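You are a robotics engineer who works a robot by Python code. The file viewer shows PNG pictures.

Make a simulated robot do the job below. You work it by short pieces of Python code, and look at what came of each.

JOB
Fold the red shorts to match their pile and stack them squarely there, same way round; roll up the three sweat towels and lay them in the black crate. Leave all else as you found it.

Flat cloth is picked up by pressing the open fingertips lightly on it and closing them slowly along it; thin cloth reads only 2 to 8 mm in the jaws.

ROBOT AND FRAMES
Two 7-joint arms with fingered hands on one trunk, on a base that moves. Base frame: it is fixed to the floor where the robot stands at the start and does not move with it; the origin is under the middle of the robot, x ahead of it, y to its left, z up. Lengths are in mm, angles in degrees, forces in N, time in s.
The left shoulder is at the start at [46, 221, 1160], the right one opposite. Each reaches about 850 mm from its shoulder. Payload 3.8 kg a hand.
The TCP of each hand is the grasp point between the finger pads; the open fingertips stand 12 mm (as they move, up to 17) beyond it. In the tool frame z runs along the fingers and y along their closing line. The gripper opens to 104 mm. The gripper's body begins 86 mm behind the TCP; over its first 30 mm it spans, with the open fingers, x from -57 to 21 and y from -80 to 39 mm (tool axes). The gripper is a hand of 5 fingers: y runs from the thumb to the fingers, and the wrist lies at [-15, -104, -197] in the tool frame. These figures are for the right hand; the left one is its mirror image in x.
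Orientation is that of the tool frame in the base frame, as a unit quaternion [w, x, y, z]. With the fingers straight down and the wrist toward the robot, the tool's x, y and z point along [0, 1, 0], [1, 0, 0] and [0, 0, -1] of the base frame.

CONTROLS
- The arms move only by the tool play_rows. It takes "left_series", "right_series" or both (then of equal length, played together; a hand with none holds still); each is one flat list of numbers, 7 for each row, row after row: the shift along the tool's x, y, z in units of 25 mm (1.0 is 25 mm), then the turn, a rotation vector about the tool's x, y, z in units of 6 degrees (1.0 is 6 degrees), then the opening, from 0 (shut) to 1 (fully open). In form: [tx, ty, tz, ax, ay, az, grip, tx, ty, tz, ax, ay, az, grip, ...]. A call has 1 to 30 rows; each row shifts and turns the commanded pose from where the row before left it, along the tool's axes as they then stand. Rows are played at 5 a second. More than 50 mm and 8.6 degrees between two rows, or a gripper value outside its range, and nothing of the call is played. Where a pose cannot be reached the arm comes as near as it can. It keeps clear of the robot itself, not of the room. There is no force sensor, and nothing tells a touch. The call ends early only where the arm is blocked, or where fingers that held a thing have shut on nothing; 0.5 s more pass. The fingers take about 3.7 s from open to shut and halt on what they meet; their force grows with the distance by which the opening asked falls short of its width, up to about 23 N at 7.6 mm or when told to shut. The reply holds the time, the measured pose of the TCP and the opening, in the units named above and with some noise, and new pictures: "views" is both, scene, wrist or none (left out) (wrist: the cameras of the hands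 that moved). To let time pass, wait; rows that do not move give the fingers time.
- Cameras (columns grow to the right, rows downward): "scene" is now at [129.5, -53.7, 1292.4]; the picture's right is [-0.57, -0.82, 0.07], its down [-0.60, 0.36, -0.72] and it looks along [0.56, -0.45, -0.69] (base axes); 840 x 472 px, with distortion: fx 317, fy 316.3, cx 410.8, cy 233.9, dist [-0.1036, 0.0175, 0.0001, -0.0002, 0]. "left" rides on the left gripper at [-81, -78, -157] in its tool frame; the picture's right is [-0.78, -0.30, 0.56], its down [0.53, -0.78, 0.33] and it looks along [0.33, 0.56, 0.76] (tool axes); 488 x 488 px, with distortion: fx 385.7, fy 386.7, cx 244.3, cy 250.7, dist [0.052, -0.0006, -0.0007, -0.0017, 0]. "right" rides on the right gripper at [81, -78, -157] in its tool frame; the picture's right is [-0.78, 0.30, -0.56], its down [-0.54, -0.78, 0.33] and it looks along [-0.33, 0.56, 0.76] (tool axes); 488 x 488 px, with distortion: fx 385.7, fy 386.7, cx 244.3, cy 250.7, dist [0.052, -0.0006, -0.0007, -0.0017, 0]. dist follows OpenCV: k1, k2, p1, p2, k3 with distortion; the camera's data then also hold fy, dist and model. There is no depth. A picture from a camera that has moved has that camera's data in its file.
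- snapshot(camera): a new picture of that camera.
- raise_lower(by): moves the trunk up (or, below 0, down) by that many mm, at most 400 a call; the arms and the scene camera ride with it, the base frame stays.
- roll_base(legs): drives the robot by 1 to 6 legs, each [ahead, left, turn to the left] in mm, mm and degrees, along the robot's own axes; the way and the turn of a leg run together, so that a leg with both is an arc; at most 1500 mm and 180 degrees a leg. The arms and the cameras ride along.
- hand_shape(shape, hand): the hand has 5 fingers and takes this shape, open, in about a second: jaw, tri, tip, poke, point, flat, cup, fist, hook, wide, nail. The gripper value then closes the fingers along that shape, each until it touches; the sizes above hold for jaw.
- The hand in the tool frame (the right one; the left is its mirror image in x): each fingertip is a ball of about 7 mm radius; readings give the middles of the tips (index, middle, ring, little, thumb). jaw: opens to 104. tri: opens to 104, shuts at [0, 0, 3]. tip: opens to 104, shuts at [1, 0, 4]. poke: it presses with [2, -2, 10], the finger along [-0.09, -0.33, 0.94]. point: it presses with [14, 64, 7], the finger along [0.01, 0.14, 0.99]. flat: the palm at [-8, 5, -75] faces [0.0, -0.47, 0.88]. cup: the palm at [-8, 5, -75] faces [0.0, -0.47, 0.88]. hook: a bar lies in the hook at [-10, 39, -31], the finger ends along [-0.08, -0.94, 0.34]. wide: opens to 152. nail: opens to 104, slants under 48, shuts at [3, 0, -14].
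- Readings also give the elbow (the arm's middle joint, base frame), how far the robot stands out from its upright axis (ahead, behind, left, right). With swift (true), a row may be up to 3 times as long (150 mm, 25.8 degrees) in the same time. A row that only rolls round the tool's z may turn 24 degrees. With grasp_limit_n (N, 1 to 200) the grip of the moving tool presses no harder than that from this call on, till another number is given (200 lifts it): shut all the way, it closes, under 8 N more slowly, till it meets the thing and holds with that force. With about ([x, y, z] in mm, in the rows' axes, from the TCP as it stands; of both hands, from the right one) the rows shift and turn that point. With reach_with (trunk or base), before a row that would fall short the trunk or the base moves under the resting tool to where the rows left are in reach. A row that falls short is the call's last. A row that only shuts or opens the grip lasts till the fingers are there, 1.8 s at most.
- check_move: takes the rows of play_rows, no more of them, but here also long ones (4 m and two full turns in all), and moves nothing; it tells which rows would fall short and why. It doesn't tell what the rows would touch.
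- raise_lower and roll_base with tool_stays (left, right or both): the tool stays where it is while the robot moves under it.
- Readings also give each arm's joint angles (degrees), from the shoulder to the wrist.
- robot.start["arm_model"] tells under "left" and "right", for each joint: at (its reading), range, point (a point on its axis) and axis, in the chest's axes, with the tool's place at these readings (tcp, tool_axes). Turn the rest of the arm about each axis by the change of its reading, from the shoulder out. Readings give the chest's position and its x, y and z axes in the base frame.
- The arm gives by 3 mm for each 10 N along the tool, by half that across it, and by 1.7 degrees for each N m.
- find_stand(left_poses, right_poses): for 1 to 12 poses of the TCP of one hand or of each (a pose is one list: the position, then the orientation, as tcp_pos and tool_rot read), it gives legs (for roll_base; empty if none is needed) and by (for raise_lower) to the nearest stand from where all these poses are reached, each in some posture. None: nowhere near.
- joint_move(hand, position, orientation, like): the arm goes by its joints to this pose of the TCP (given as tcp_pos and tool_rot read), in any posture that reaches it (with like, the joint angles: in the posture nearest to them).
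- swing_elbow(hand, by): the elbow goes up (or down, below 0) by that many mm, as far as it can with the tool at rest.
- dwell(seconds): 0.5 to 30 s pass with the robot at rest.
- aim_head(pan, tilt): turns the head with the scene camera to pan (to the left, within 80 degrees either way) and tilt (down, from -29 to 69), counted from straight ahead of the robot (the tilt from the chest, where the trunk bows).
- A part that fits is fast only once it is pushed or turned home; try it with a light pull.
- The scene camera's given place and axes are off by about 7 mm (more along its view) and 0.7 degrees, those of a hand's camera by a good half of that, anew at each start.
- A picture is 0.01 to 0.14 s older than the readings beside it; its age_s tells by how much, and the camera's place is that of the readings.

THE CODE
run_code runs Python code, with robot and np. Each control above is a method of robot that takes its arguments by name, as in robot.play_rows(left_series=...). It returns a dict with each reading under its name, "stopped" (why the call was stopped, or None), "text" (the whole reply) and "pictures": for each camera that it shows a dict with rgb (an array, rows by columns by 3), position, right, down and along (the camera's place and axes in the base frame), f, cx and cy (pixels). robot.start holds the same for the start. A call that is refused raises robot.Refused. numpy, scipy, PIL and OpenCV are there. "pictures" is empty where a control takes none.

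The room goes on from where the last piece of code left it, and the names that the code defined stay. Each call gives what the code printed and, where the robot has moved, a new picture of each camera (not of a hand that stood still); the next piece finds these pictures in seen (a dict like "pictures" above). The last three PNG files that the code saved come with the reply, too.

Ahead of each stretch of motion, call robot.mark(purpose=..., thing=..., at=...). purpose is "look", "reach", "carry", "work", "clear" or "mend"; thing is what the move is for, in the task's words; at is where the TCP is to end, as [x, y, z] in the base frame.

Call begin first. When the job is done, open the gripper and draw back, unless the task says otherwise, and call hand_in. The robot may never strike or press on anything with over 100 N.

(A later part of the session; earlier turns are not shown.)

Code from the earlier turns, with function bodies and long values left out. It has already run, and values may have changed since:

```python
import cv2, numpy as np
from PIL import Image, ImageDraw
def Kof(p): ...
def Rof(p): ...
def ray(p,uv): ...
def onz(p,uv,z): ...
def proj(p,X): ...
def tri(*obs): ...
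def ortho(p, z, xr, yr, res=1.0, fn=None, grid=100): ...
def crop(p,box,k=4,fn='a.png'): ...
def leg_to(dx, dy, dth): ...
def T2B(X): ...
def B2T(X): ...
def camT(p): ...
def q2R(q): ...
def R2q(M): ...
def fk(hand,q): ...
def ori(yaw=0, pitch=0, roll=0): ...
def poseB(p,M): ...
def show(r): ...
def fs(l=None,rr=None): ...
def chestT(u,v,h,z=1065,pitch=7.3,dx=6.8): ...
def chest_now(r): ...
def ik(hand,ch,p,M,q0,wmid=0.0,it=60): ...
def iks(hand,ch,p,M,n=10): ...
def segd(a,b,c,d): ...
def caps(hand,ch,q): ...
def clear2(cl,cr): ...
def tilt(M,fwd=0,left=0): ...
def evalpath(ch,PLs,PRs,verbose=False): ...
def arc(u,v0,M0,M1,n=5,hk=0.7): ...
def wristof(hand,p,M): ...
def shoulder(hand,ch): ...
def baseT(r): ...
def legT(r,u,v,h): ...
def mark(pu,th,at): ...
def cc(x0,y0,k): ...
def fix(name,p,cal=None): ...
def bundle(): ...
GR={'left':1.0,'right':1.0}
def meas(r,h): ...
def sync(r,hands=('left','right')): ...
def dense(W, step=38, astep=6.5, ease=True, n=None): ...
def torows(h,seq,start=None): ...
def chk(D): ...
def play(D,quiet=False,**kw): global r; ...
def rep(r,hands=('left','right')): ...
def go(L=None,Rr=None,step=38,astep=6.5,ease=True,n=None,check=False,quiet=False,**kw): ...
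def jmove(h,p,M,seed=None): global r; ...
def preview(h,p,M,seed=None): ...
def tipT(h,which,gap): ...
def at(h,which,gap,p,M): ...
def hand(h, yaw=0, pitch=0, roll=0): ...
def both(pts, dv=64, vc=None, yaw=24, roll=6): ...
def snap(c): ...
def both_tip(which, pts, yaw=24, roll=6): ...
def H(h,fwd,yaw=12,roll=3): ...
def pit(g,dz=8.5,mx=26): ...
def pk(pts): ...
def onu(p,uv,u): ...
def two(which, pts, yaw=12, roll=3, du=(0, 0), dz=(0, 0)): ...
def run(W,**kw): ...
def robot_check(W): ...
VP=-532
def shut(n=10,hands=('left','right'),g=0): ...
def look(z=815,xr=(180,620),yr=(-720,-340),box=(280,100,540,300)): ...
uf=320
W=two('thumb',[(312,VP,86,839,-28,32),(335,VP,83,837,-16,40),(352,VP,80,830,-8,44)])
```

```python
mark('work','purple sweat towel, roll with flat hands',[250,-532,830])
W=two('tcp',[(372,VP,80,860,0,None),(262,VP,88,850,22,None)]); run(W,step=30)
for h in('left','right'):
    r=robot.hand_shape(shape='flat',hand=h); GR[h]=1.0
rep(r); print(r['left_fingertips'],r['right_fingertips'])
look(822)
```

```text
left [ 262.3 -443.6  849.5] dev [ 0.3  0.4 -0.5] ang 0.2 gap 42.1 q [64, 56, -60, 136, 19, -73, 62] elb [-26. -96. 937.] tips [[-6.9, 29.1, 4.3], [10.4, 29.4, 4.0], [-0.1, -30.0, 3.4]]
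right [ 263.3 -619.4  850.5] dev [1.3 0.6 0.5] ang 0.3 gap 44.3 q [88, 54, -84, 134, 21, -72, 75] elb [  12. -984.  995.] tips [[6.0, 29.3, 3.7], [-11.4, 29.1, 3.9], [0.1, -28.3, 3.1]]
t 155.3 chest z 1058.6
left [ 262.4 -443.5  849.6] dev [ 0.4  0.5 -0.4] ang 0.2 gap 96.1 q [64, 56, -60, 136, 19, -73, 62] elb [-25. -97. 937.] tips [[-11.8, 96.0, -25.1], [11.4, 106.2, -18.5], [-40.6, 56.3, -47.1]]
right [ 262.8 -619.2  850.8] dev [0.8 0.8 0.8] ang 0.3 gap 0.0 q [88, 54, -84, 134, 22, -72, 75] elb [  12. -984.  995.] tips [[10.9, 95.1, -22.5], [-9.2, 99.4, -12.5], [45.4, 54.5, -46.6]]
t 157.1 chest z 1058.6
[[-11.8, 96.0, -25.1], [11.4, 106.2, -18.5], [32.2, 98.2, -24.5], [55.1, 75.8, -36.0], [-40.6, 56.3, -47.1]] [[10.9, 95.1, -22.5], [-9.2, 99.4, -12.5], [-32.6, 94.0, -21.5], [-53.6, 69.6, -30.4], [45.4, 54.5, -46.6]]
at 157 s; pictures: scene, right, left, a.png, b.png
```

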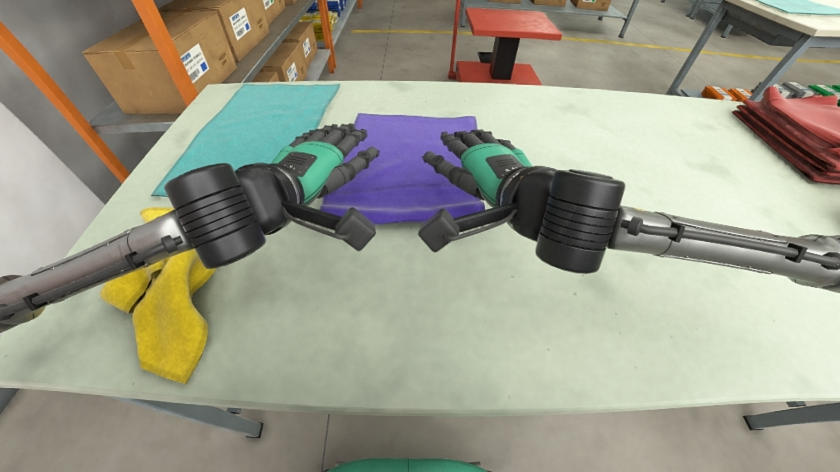

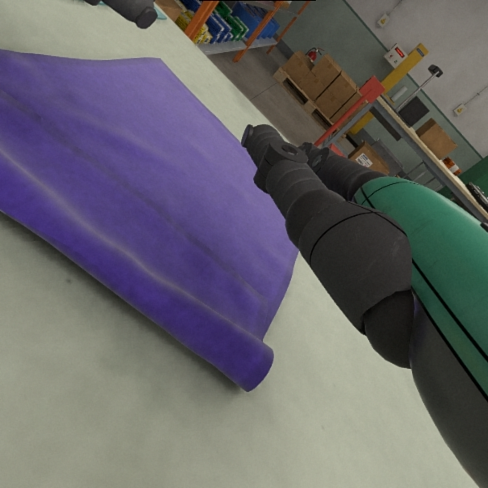

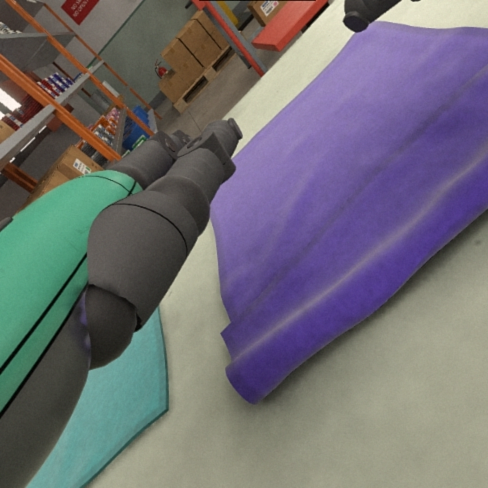

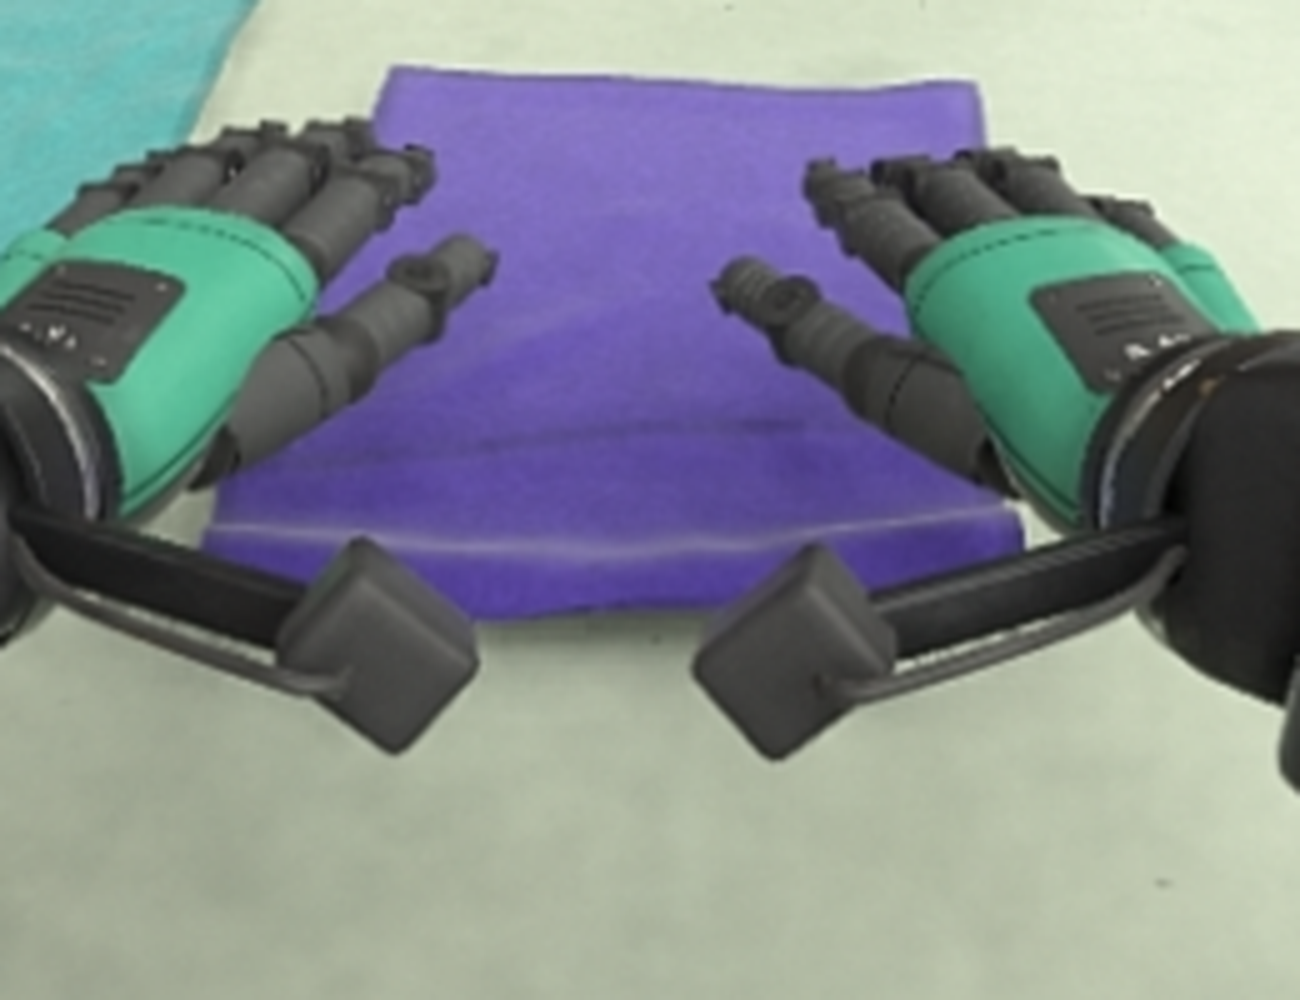

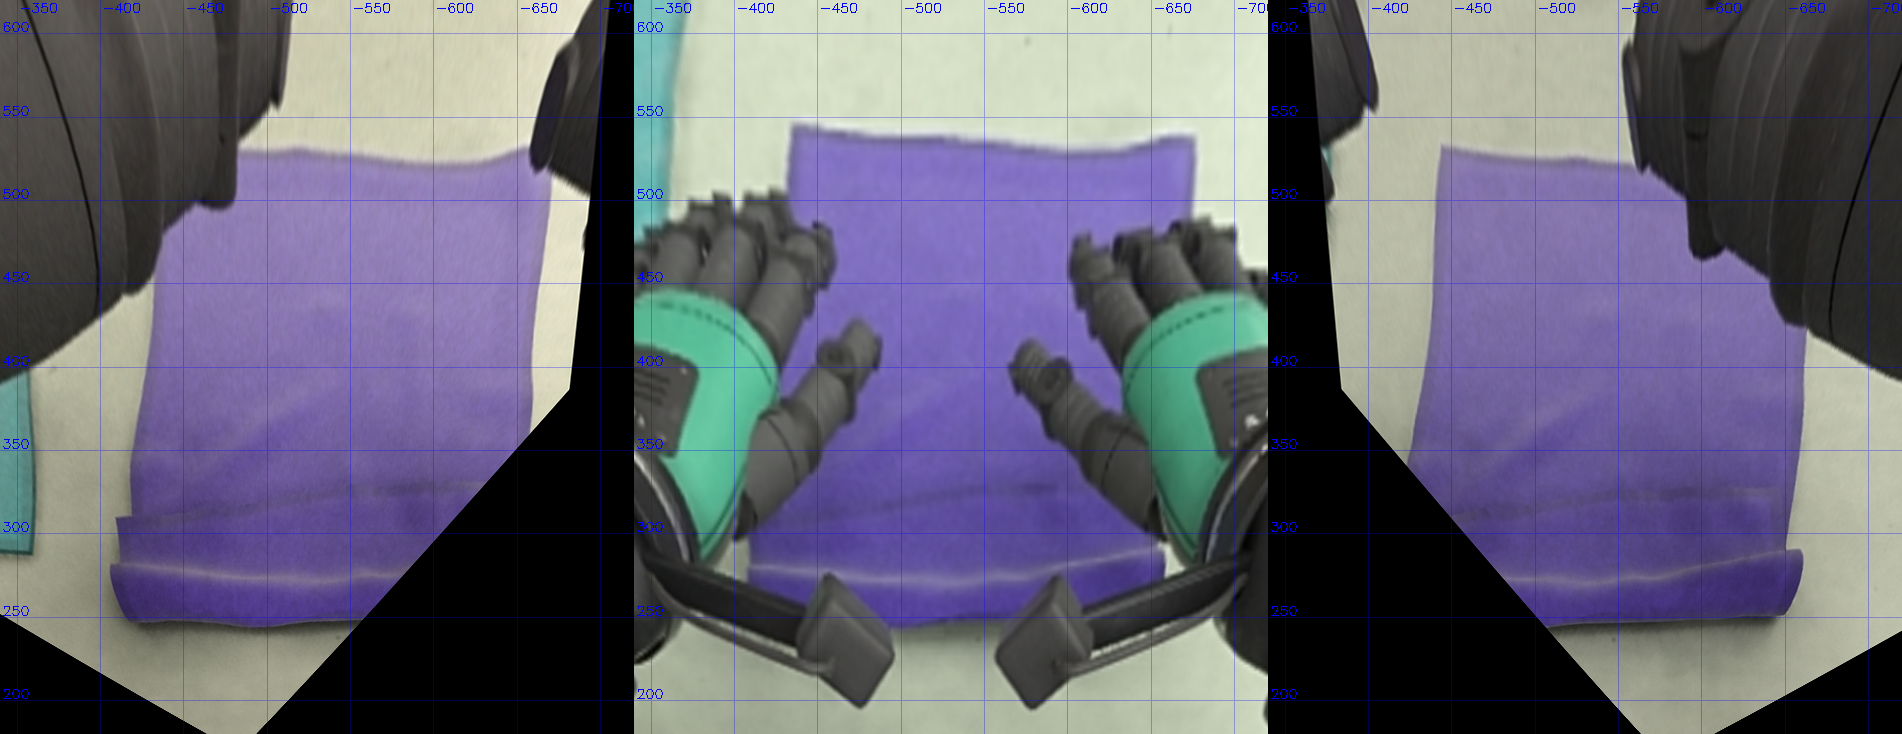

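```python
def flat(pts,yaw=18,du=(0,0),dz=(0,0),half=60):
    # pts: (u, v centre, z, pitch) of the middle fingertip's centre
    L=[];Rr=[]
    for u,v,z,f in pts:
        for h,lst,sg,i in (('left',L,1,0),('right',Rr,-1,1)):
            M=hand(h,yaw,f,0); tip=np.array([11.*sg,106,-18.5])
            lst.append((np.array([u+du[i],v+sg*half,z+dz[i]])-M@tip,M,104))
    return dict(L=L,Rr=Rr)
W=flat([(292,-533,850,28),(286,-533,824,29)]); print(W['L'][-1][0])
if run(W,step=22):
    print(r['right_fingertips']); look(818)
```

```text
[ 203.  -457.6  756.4]
left [ 203. -457.  755.] dev [ 0.   0.6 -1.4] ang 0.3 gap 96.1 q [45, 62, -69, 139, -16, -57, 77] elb [-87. -78. 913.] tips [[-11.8, 96.0, -25.1], [11.4, 106.2, -18.5], [-40.6, 56.3, -47.1]]
right [ 203.4 -607.7  756.5] dev [0.4 0.7 0.1] ang 0.0 gap 0.0 q [72, 58, -96, 138, -15, -64, 88] elb [ -29. -997.  947.] tips [[10.8, 92.8, -20.8], [-10.3, 106.4, -19.7], [39.7, 57.0, -46.7]]
t 159.0 chest z 1058.9
[[10.8, 92.8, -20.8], [-10.3, 106.4, -19.7], [-32.9, 98.1, -23.9], [-54.9, 76.1, -35.9], [39.7, 57.0, -46.7]]
at 159 s; pictures: scene, right, left, a.png, b.png
```

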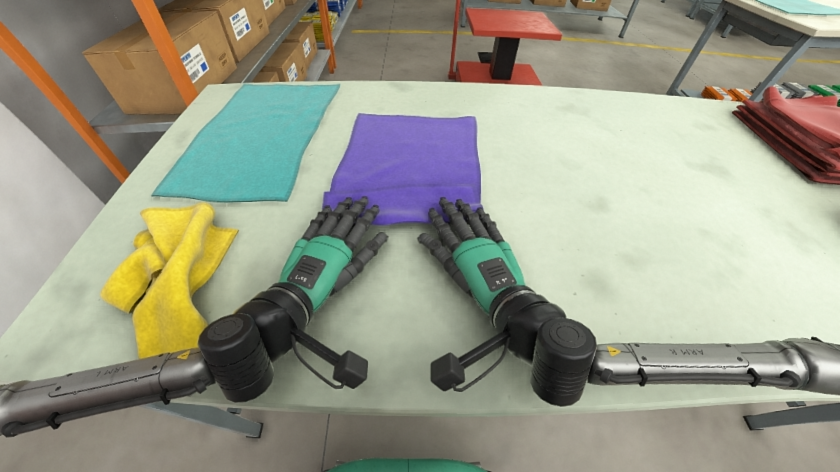

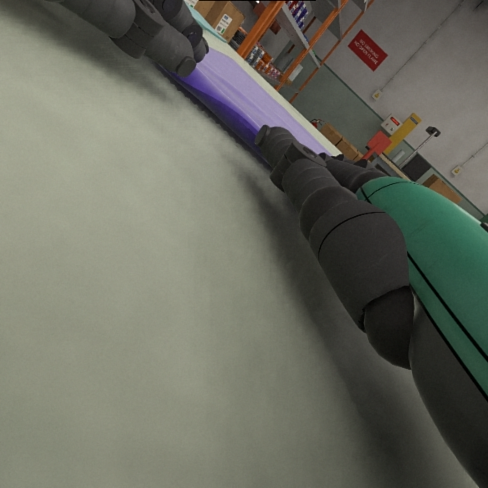

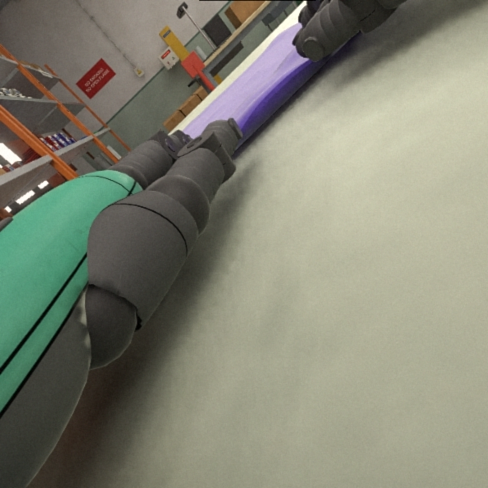

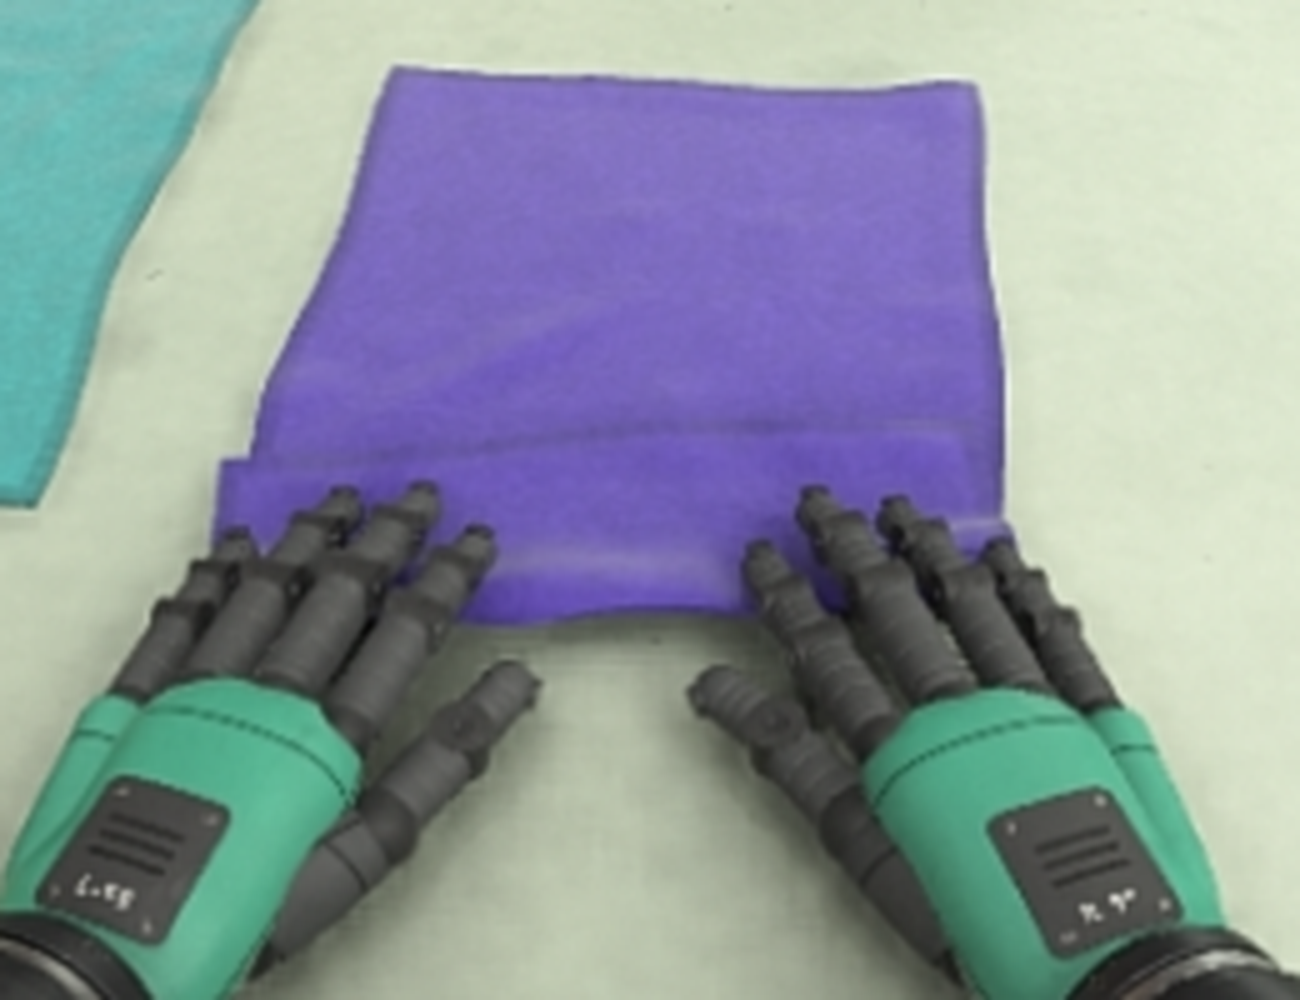

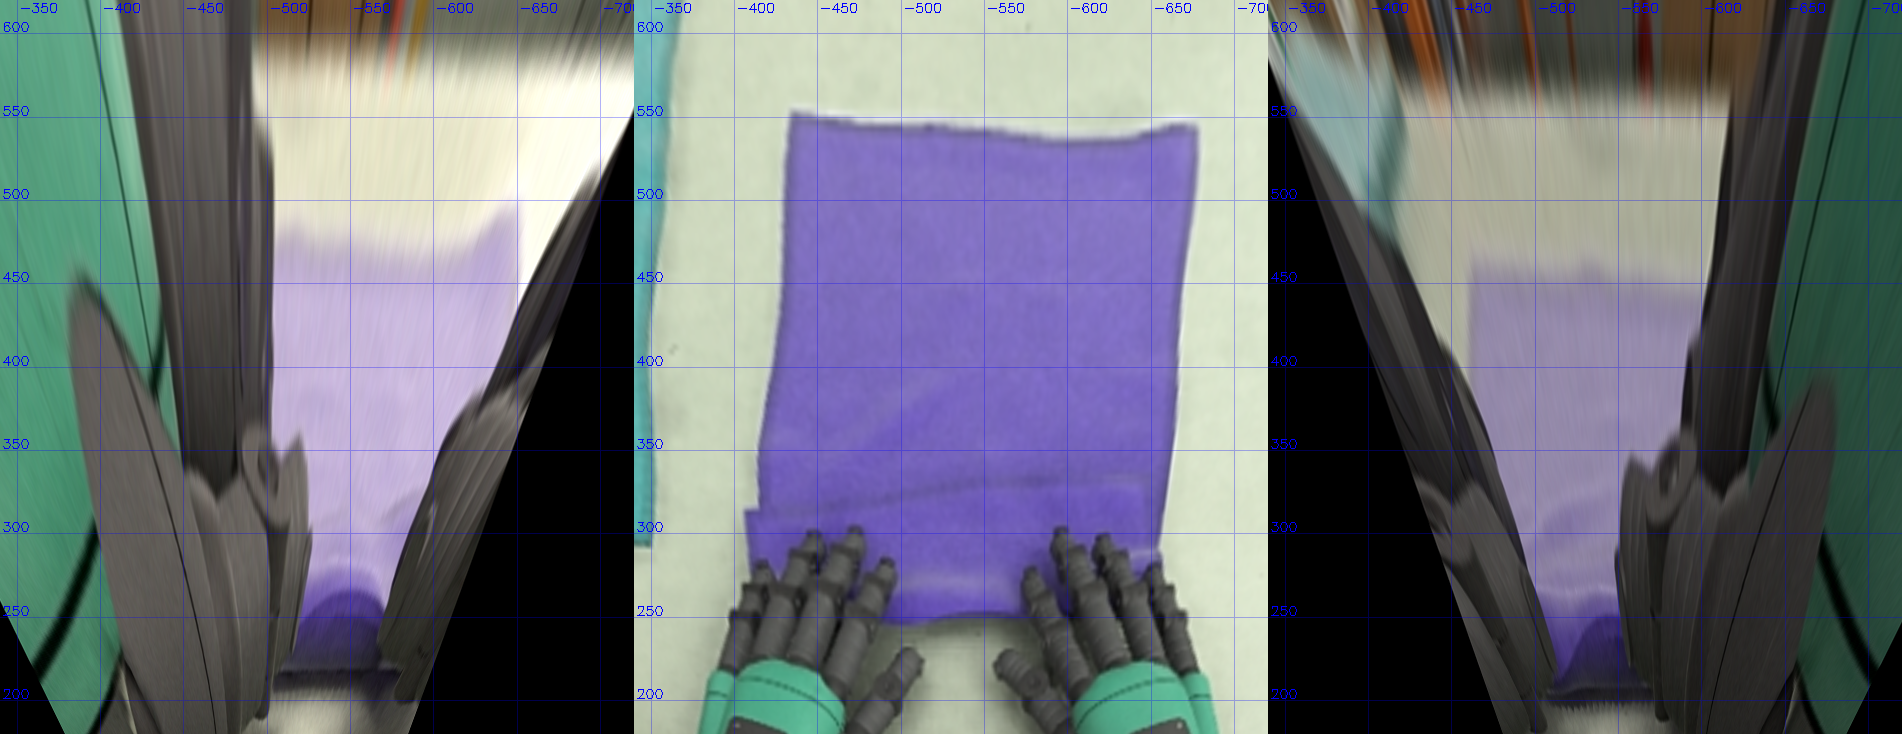

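```python
W=flat([(338,-535,825,29)])
if run(W,step=9): look(818)
```

```text
left [ 255.4 -458.7  756.8] dev [ 0.4  0.9 -0.6] ang 0.2 gap 96.1 q [50, 57, -67, 130, -8, -53, 73] elb [-64. -92. 906.] tips [[-11.8, 96.0, -25.1], [11.4, 106.2, -18.5], [-40.6, 56.3, -47.1]]
right [ 255.8 -609.4  757.7] dev [0.9 1.  0.3] ang 0.0 gap 0.0 q [76, 55, -94, 129, -9, -58, 87] elb [ -12. -988.  953.] tips [[10.7, 91.0, -19.7], [-10.3, 106.4, -19.7], [41.0, 57.7, -47.1]]
t 161.1 chest z 1058.4
at 162 s; pictures: scene, right, left, a.png, b.png
```

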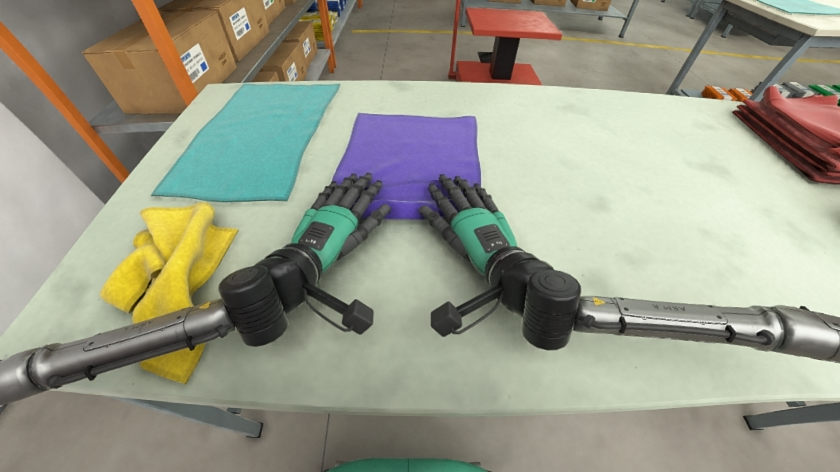

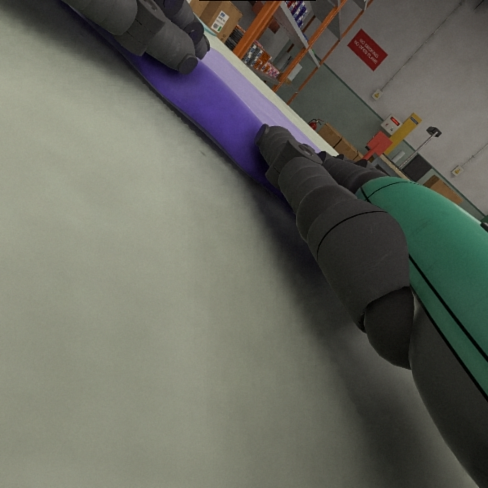

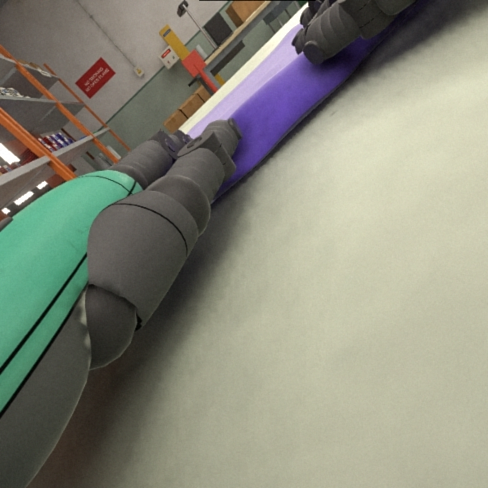

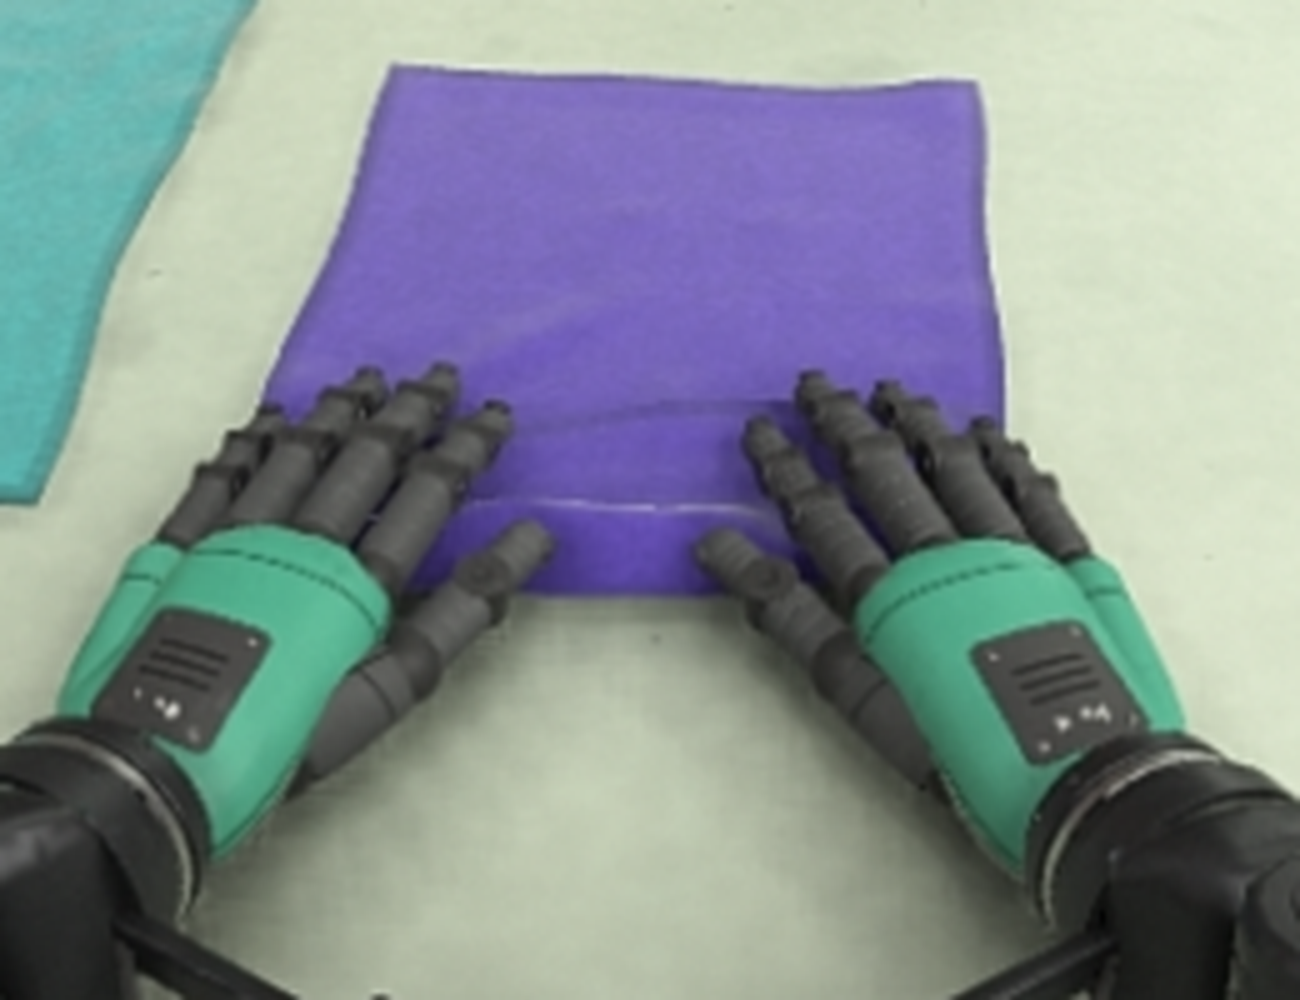

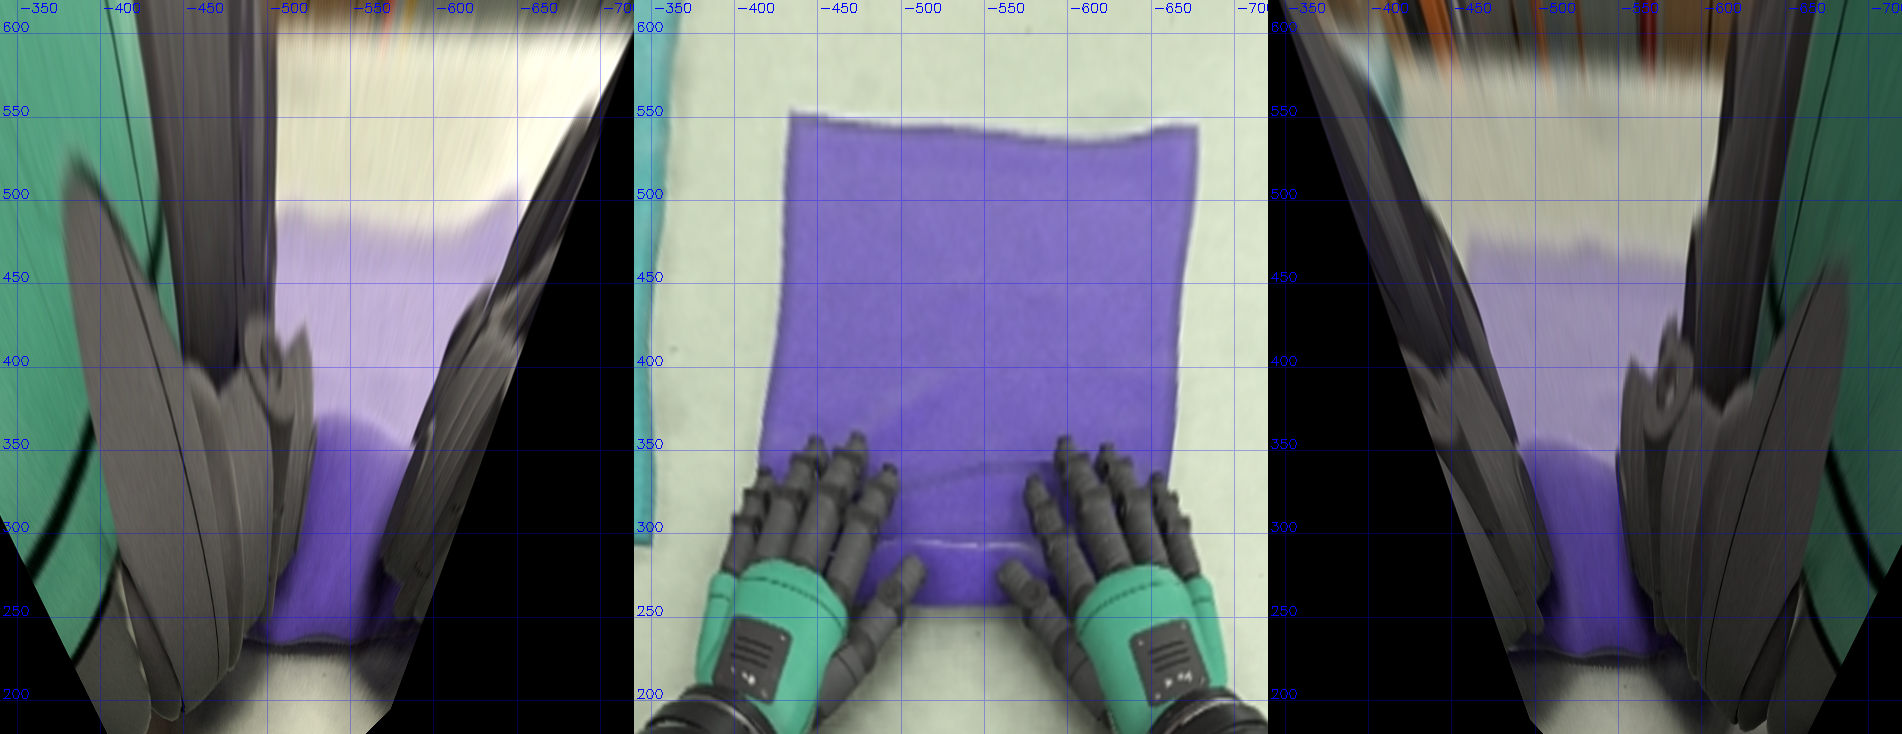

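```python
W=flat([(392,-538,826,29)])
if run(W,step=9): look(818)
```

```text
left [ 309.5 -461.8  757.3] dev [ 0.5  0.8 -1.1] ang 0.2 gap 96.1 q [56, 52, -67, 120, -2, -49, 69] elb [ -36. -110.  903.] tips [[-11.8, 96.0, -25.1], [11.4, 106.2, -18.5], [-40.6, 56.3, -47.1]]
right [ 309.6 -612.7  758.3] dev [ 0.6  0.7 -0.1] ang 0.1 gap 0.0 q [78, 52, -92, 120, -4, -51, 85] elb [   4. -977.  956.] tips [[11.0, 93.2, -20.8], [-10.3, 106.4, -19.7], [41.0, 57.7, -47.1]]
t 164.0 chest z 1058.7
at 164 s; pictures: scene, right, left, a.png, b.png
```

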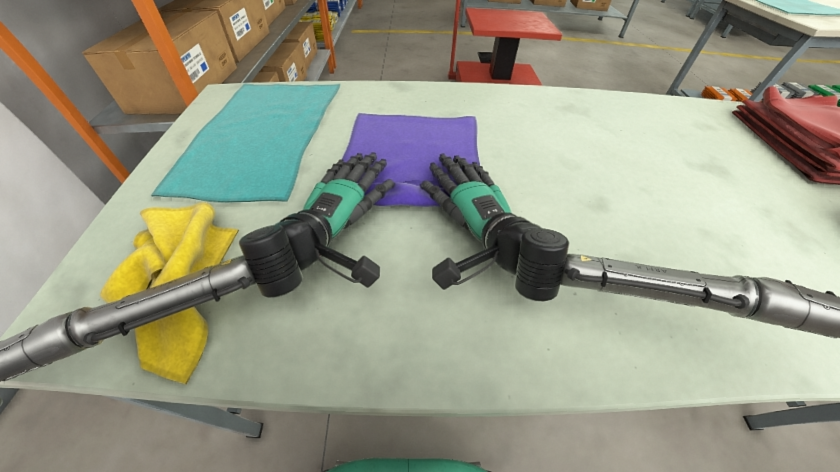

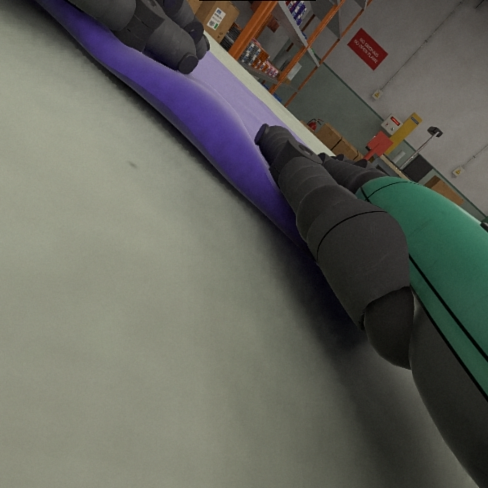

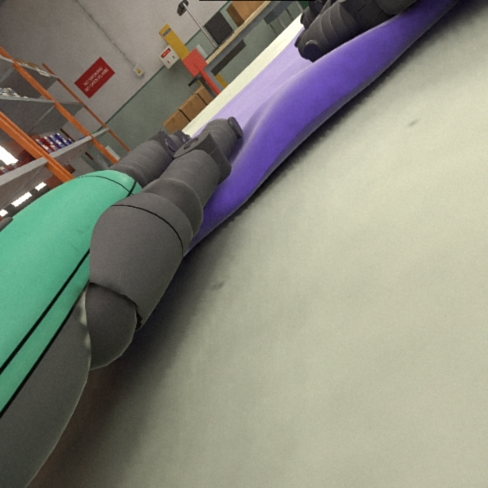

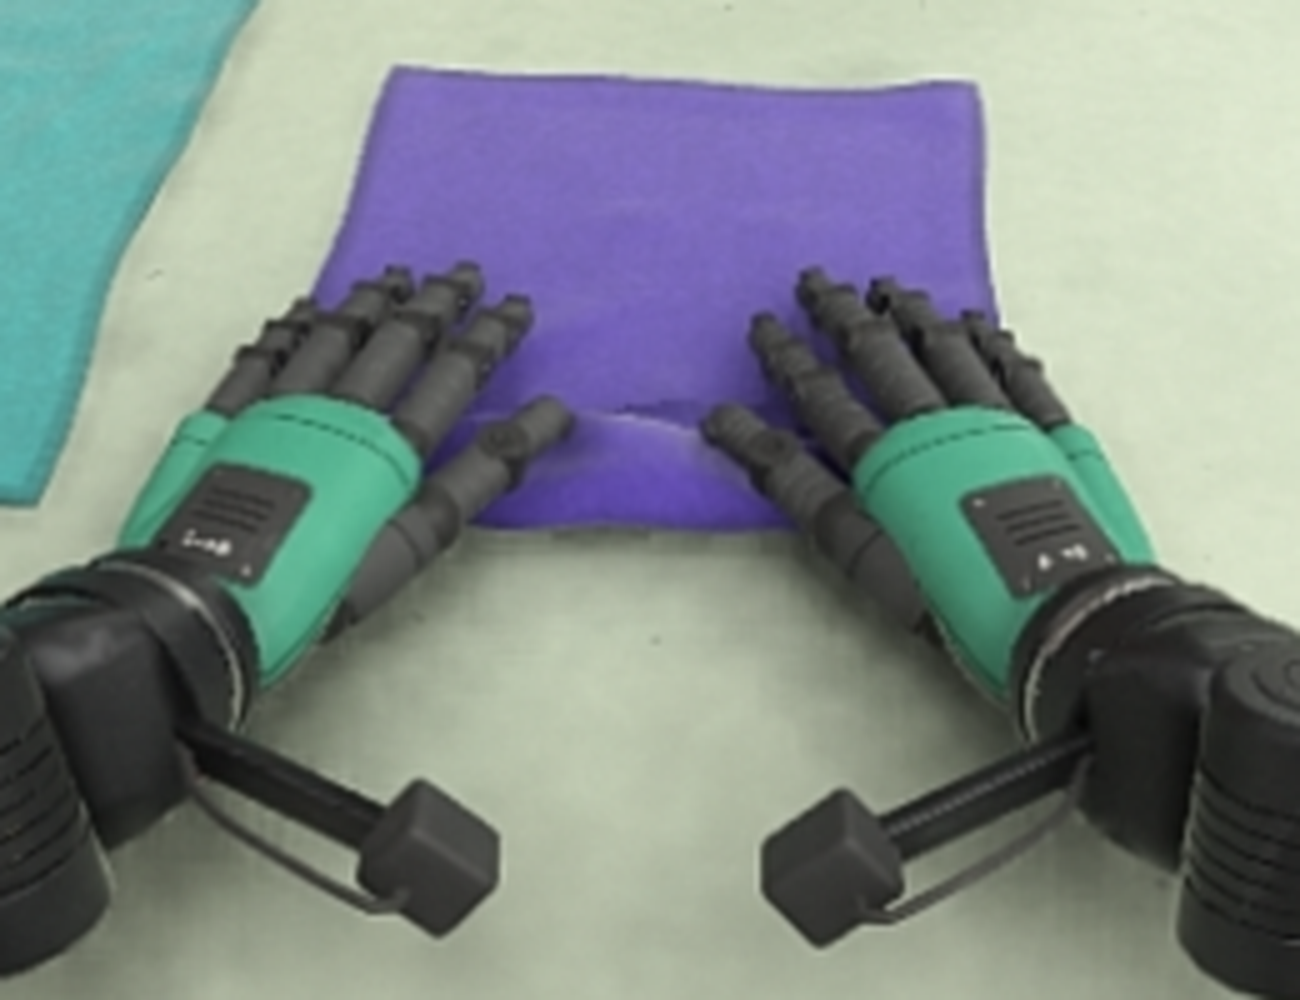

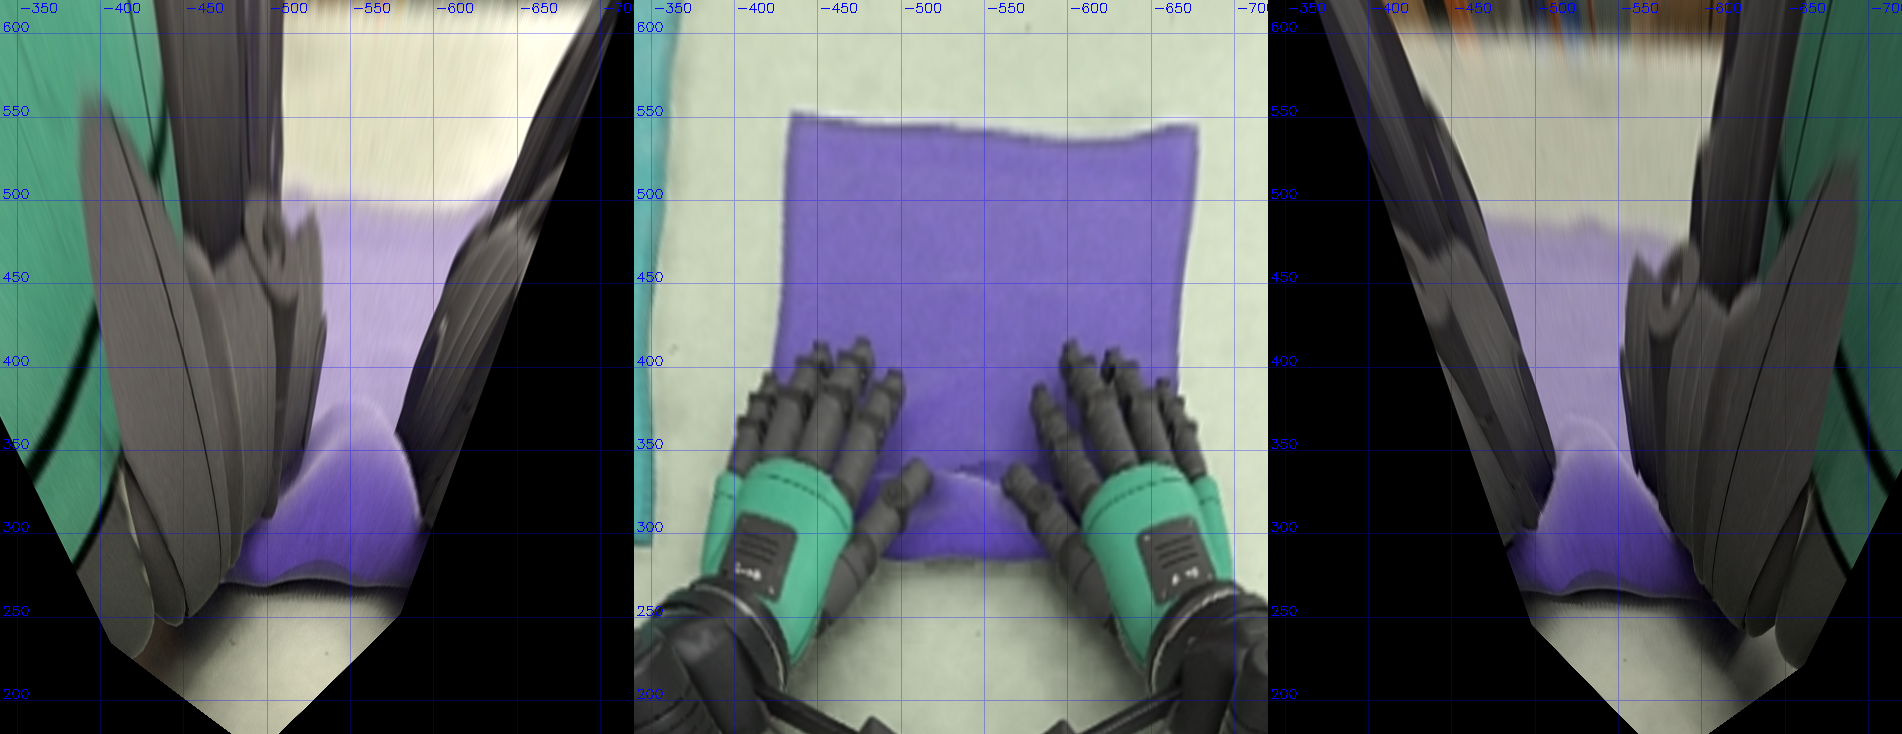

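```python
W=flat([(480,-543,831,29)])
if run(W,step=10): look(820); crop(snap('scene'),(310,100,510,230),7,'a.png')
```

```text
left [ 397.5 -466.4  762.1] dev [ 0.6  1.2 -1.3] ang 0.2 gap 96.1 q [65, 43, -68, 102, 7, -41, 62] elb [   9. -146.  905.] tips [[-11.8, 96.0, -25.1], [11.4, 106.2, -18.5], [-40.6, 56.3, -47.1]]
right [ 398.1 -618.2  763.6] dev [1.1 0.3 0.2] ang 0.1 gap 0.0 q [84, 44, -90, 101, 5, -40, 80] elb [  36. -949.  963.] tips [[11.0, 93.2, -20.8], [-10.3, 106.4, -19.7], [41.0, 57.7, -47.1]]
t 166.8 chest z 1058.3
at 167 s; pictures: scene, right, left, b.png, a.png
```

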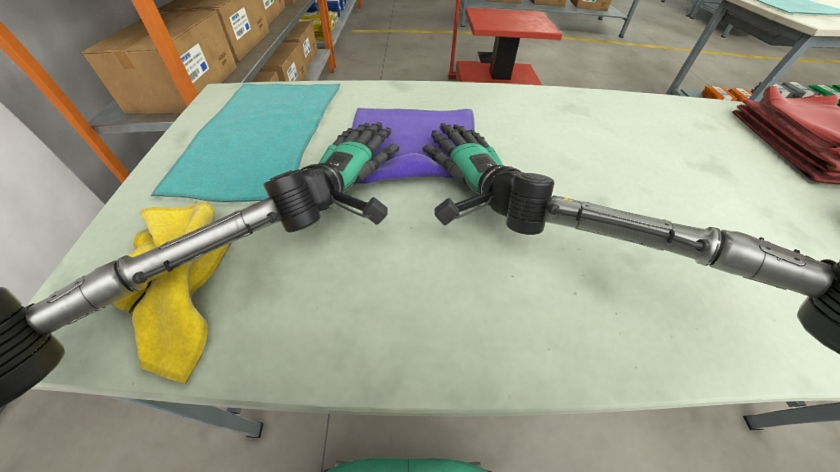

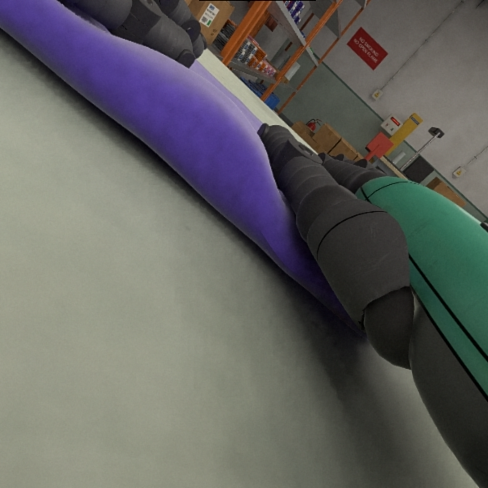

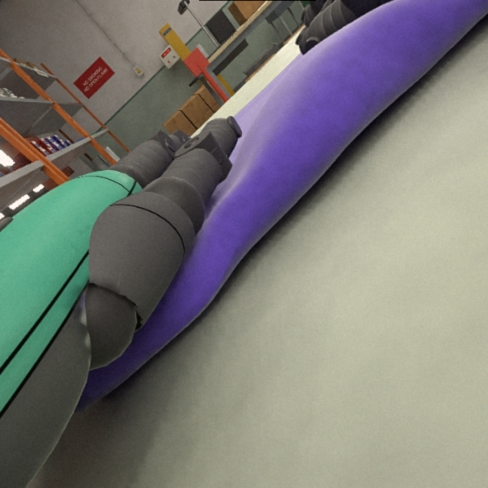

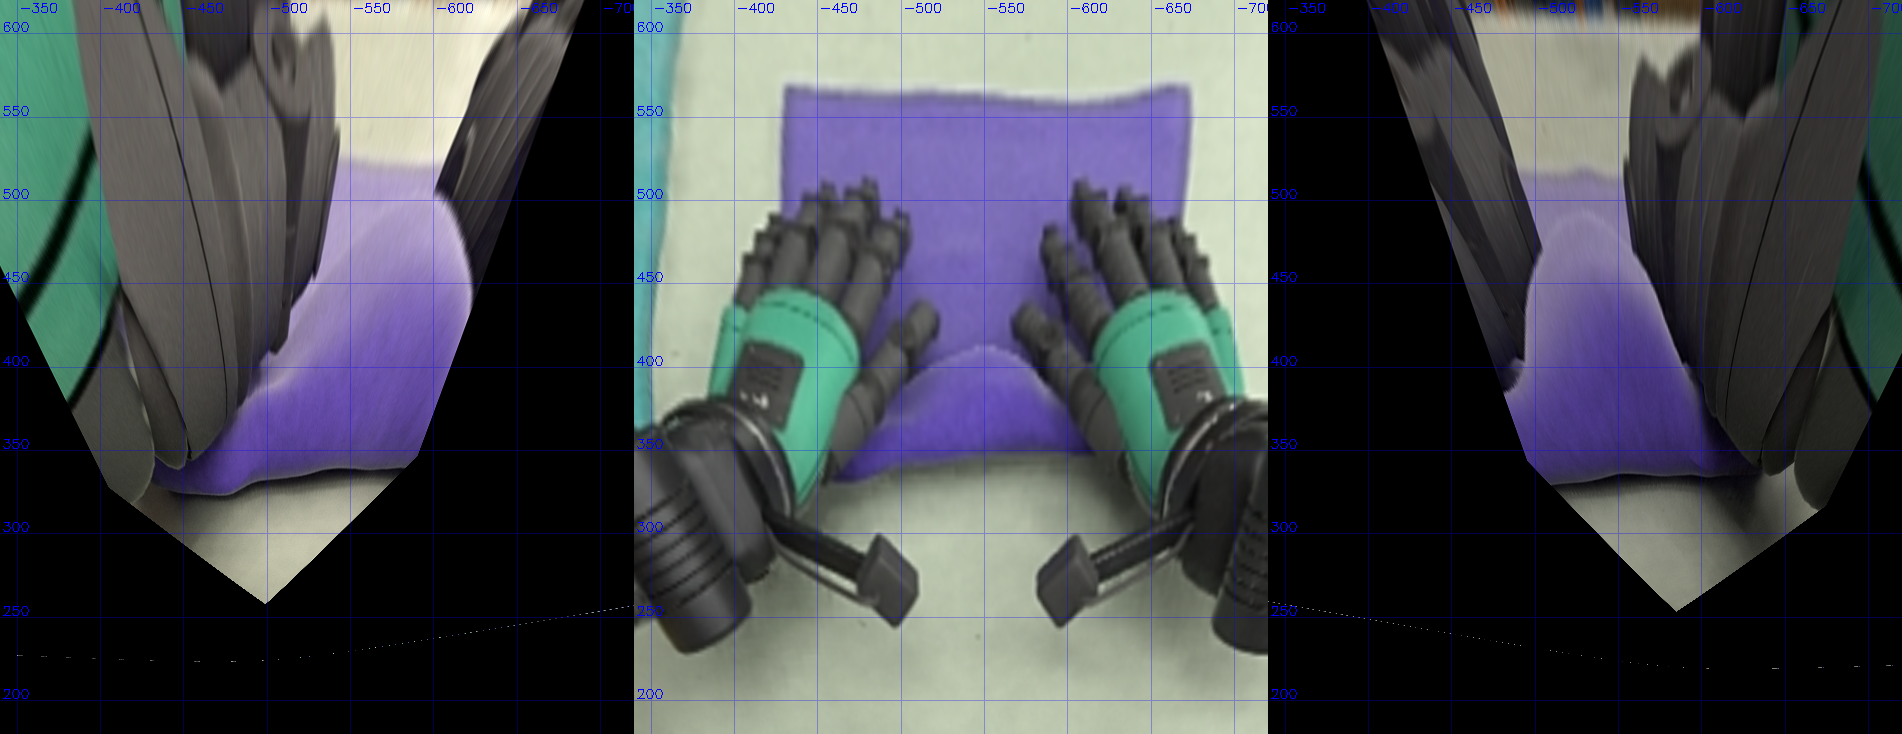

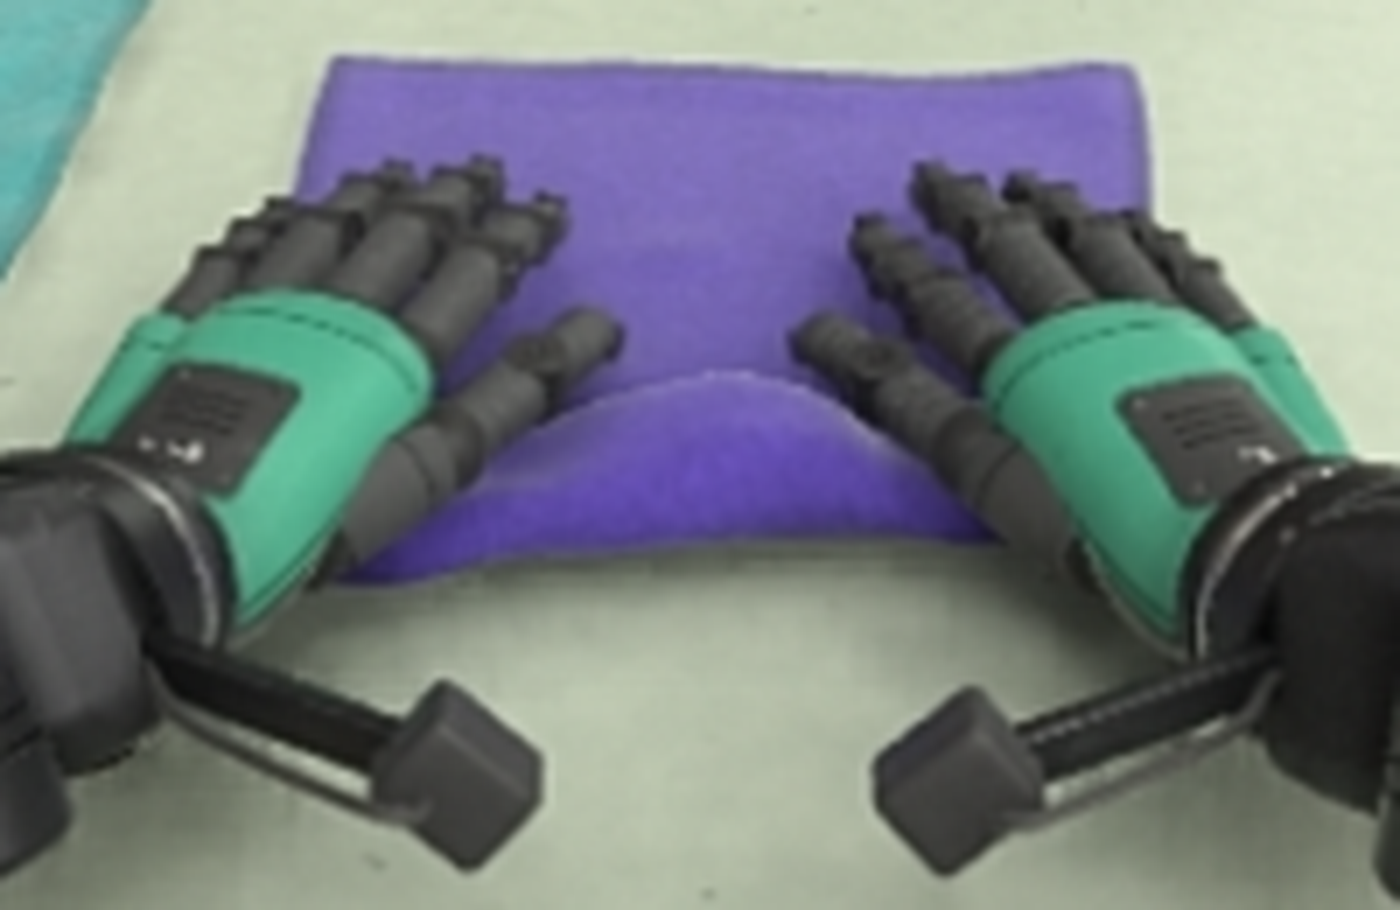

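```python
W=flat([(495,-544,837,29),(522,-545,839,29)])
if run(W,step=10,quiet=True):
    W=flat([(522,-545,862,28),(470,-545,885,27),(405,-545,880,27)])
    run(dict(Rr=W['Rr']),step=24); look(822); crop(snap('scene'),(310,100,510,230),7,'a.png')
```

```text
right [ 320.4 -620.3  815.2] dev [ 0.6  0.8 -0.2] ang 0.3 gap 0.0 q [90, 54, -93, 122, 11, -52, 80] elb [  10. -985.  997.] tips [[11.8, 95.4, -23.2], [-10.3, 106.4, -19.7], [40.3, 54.8, -46.7]]
t 170.8 chest z 1059.2
at 171 s; pictures: scene, right, left, b.png, a.png
```

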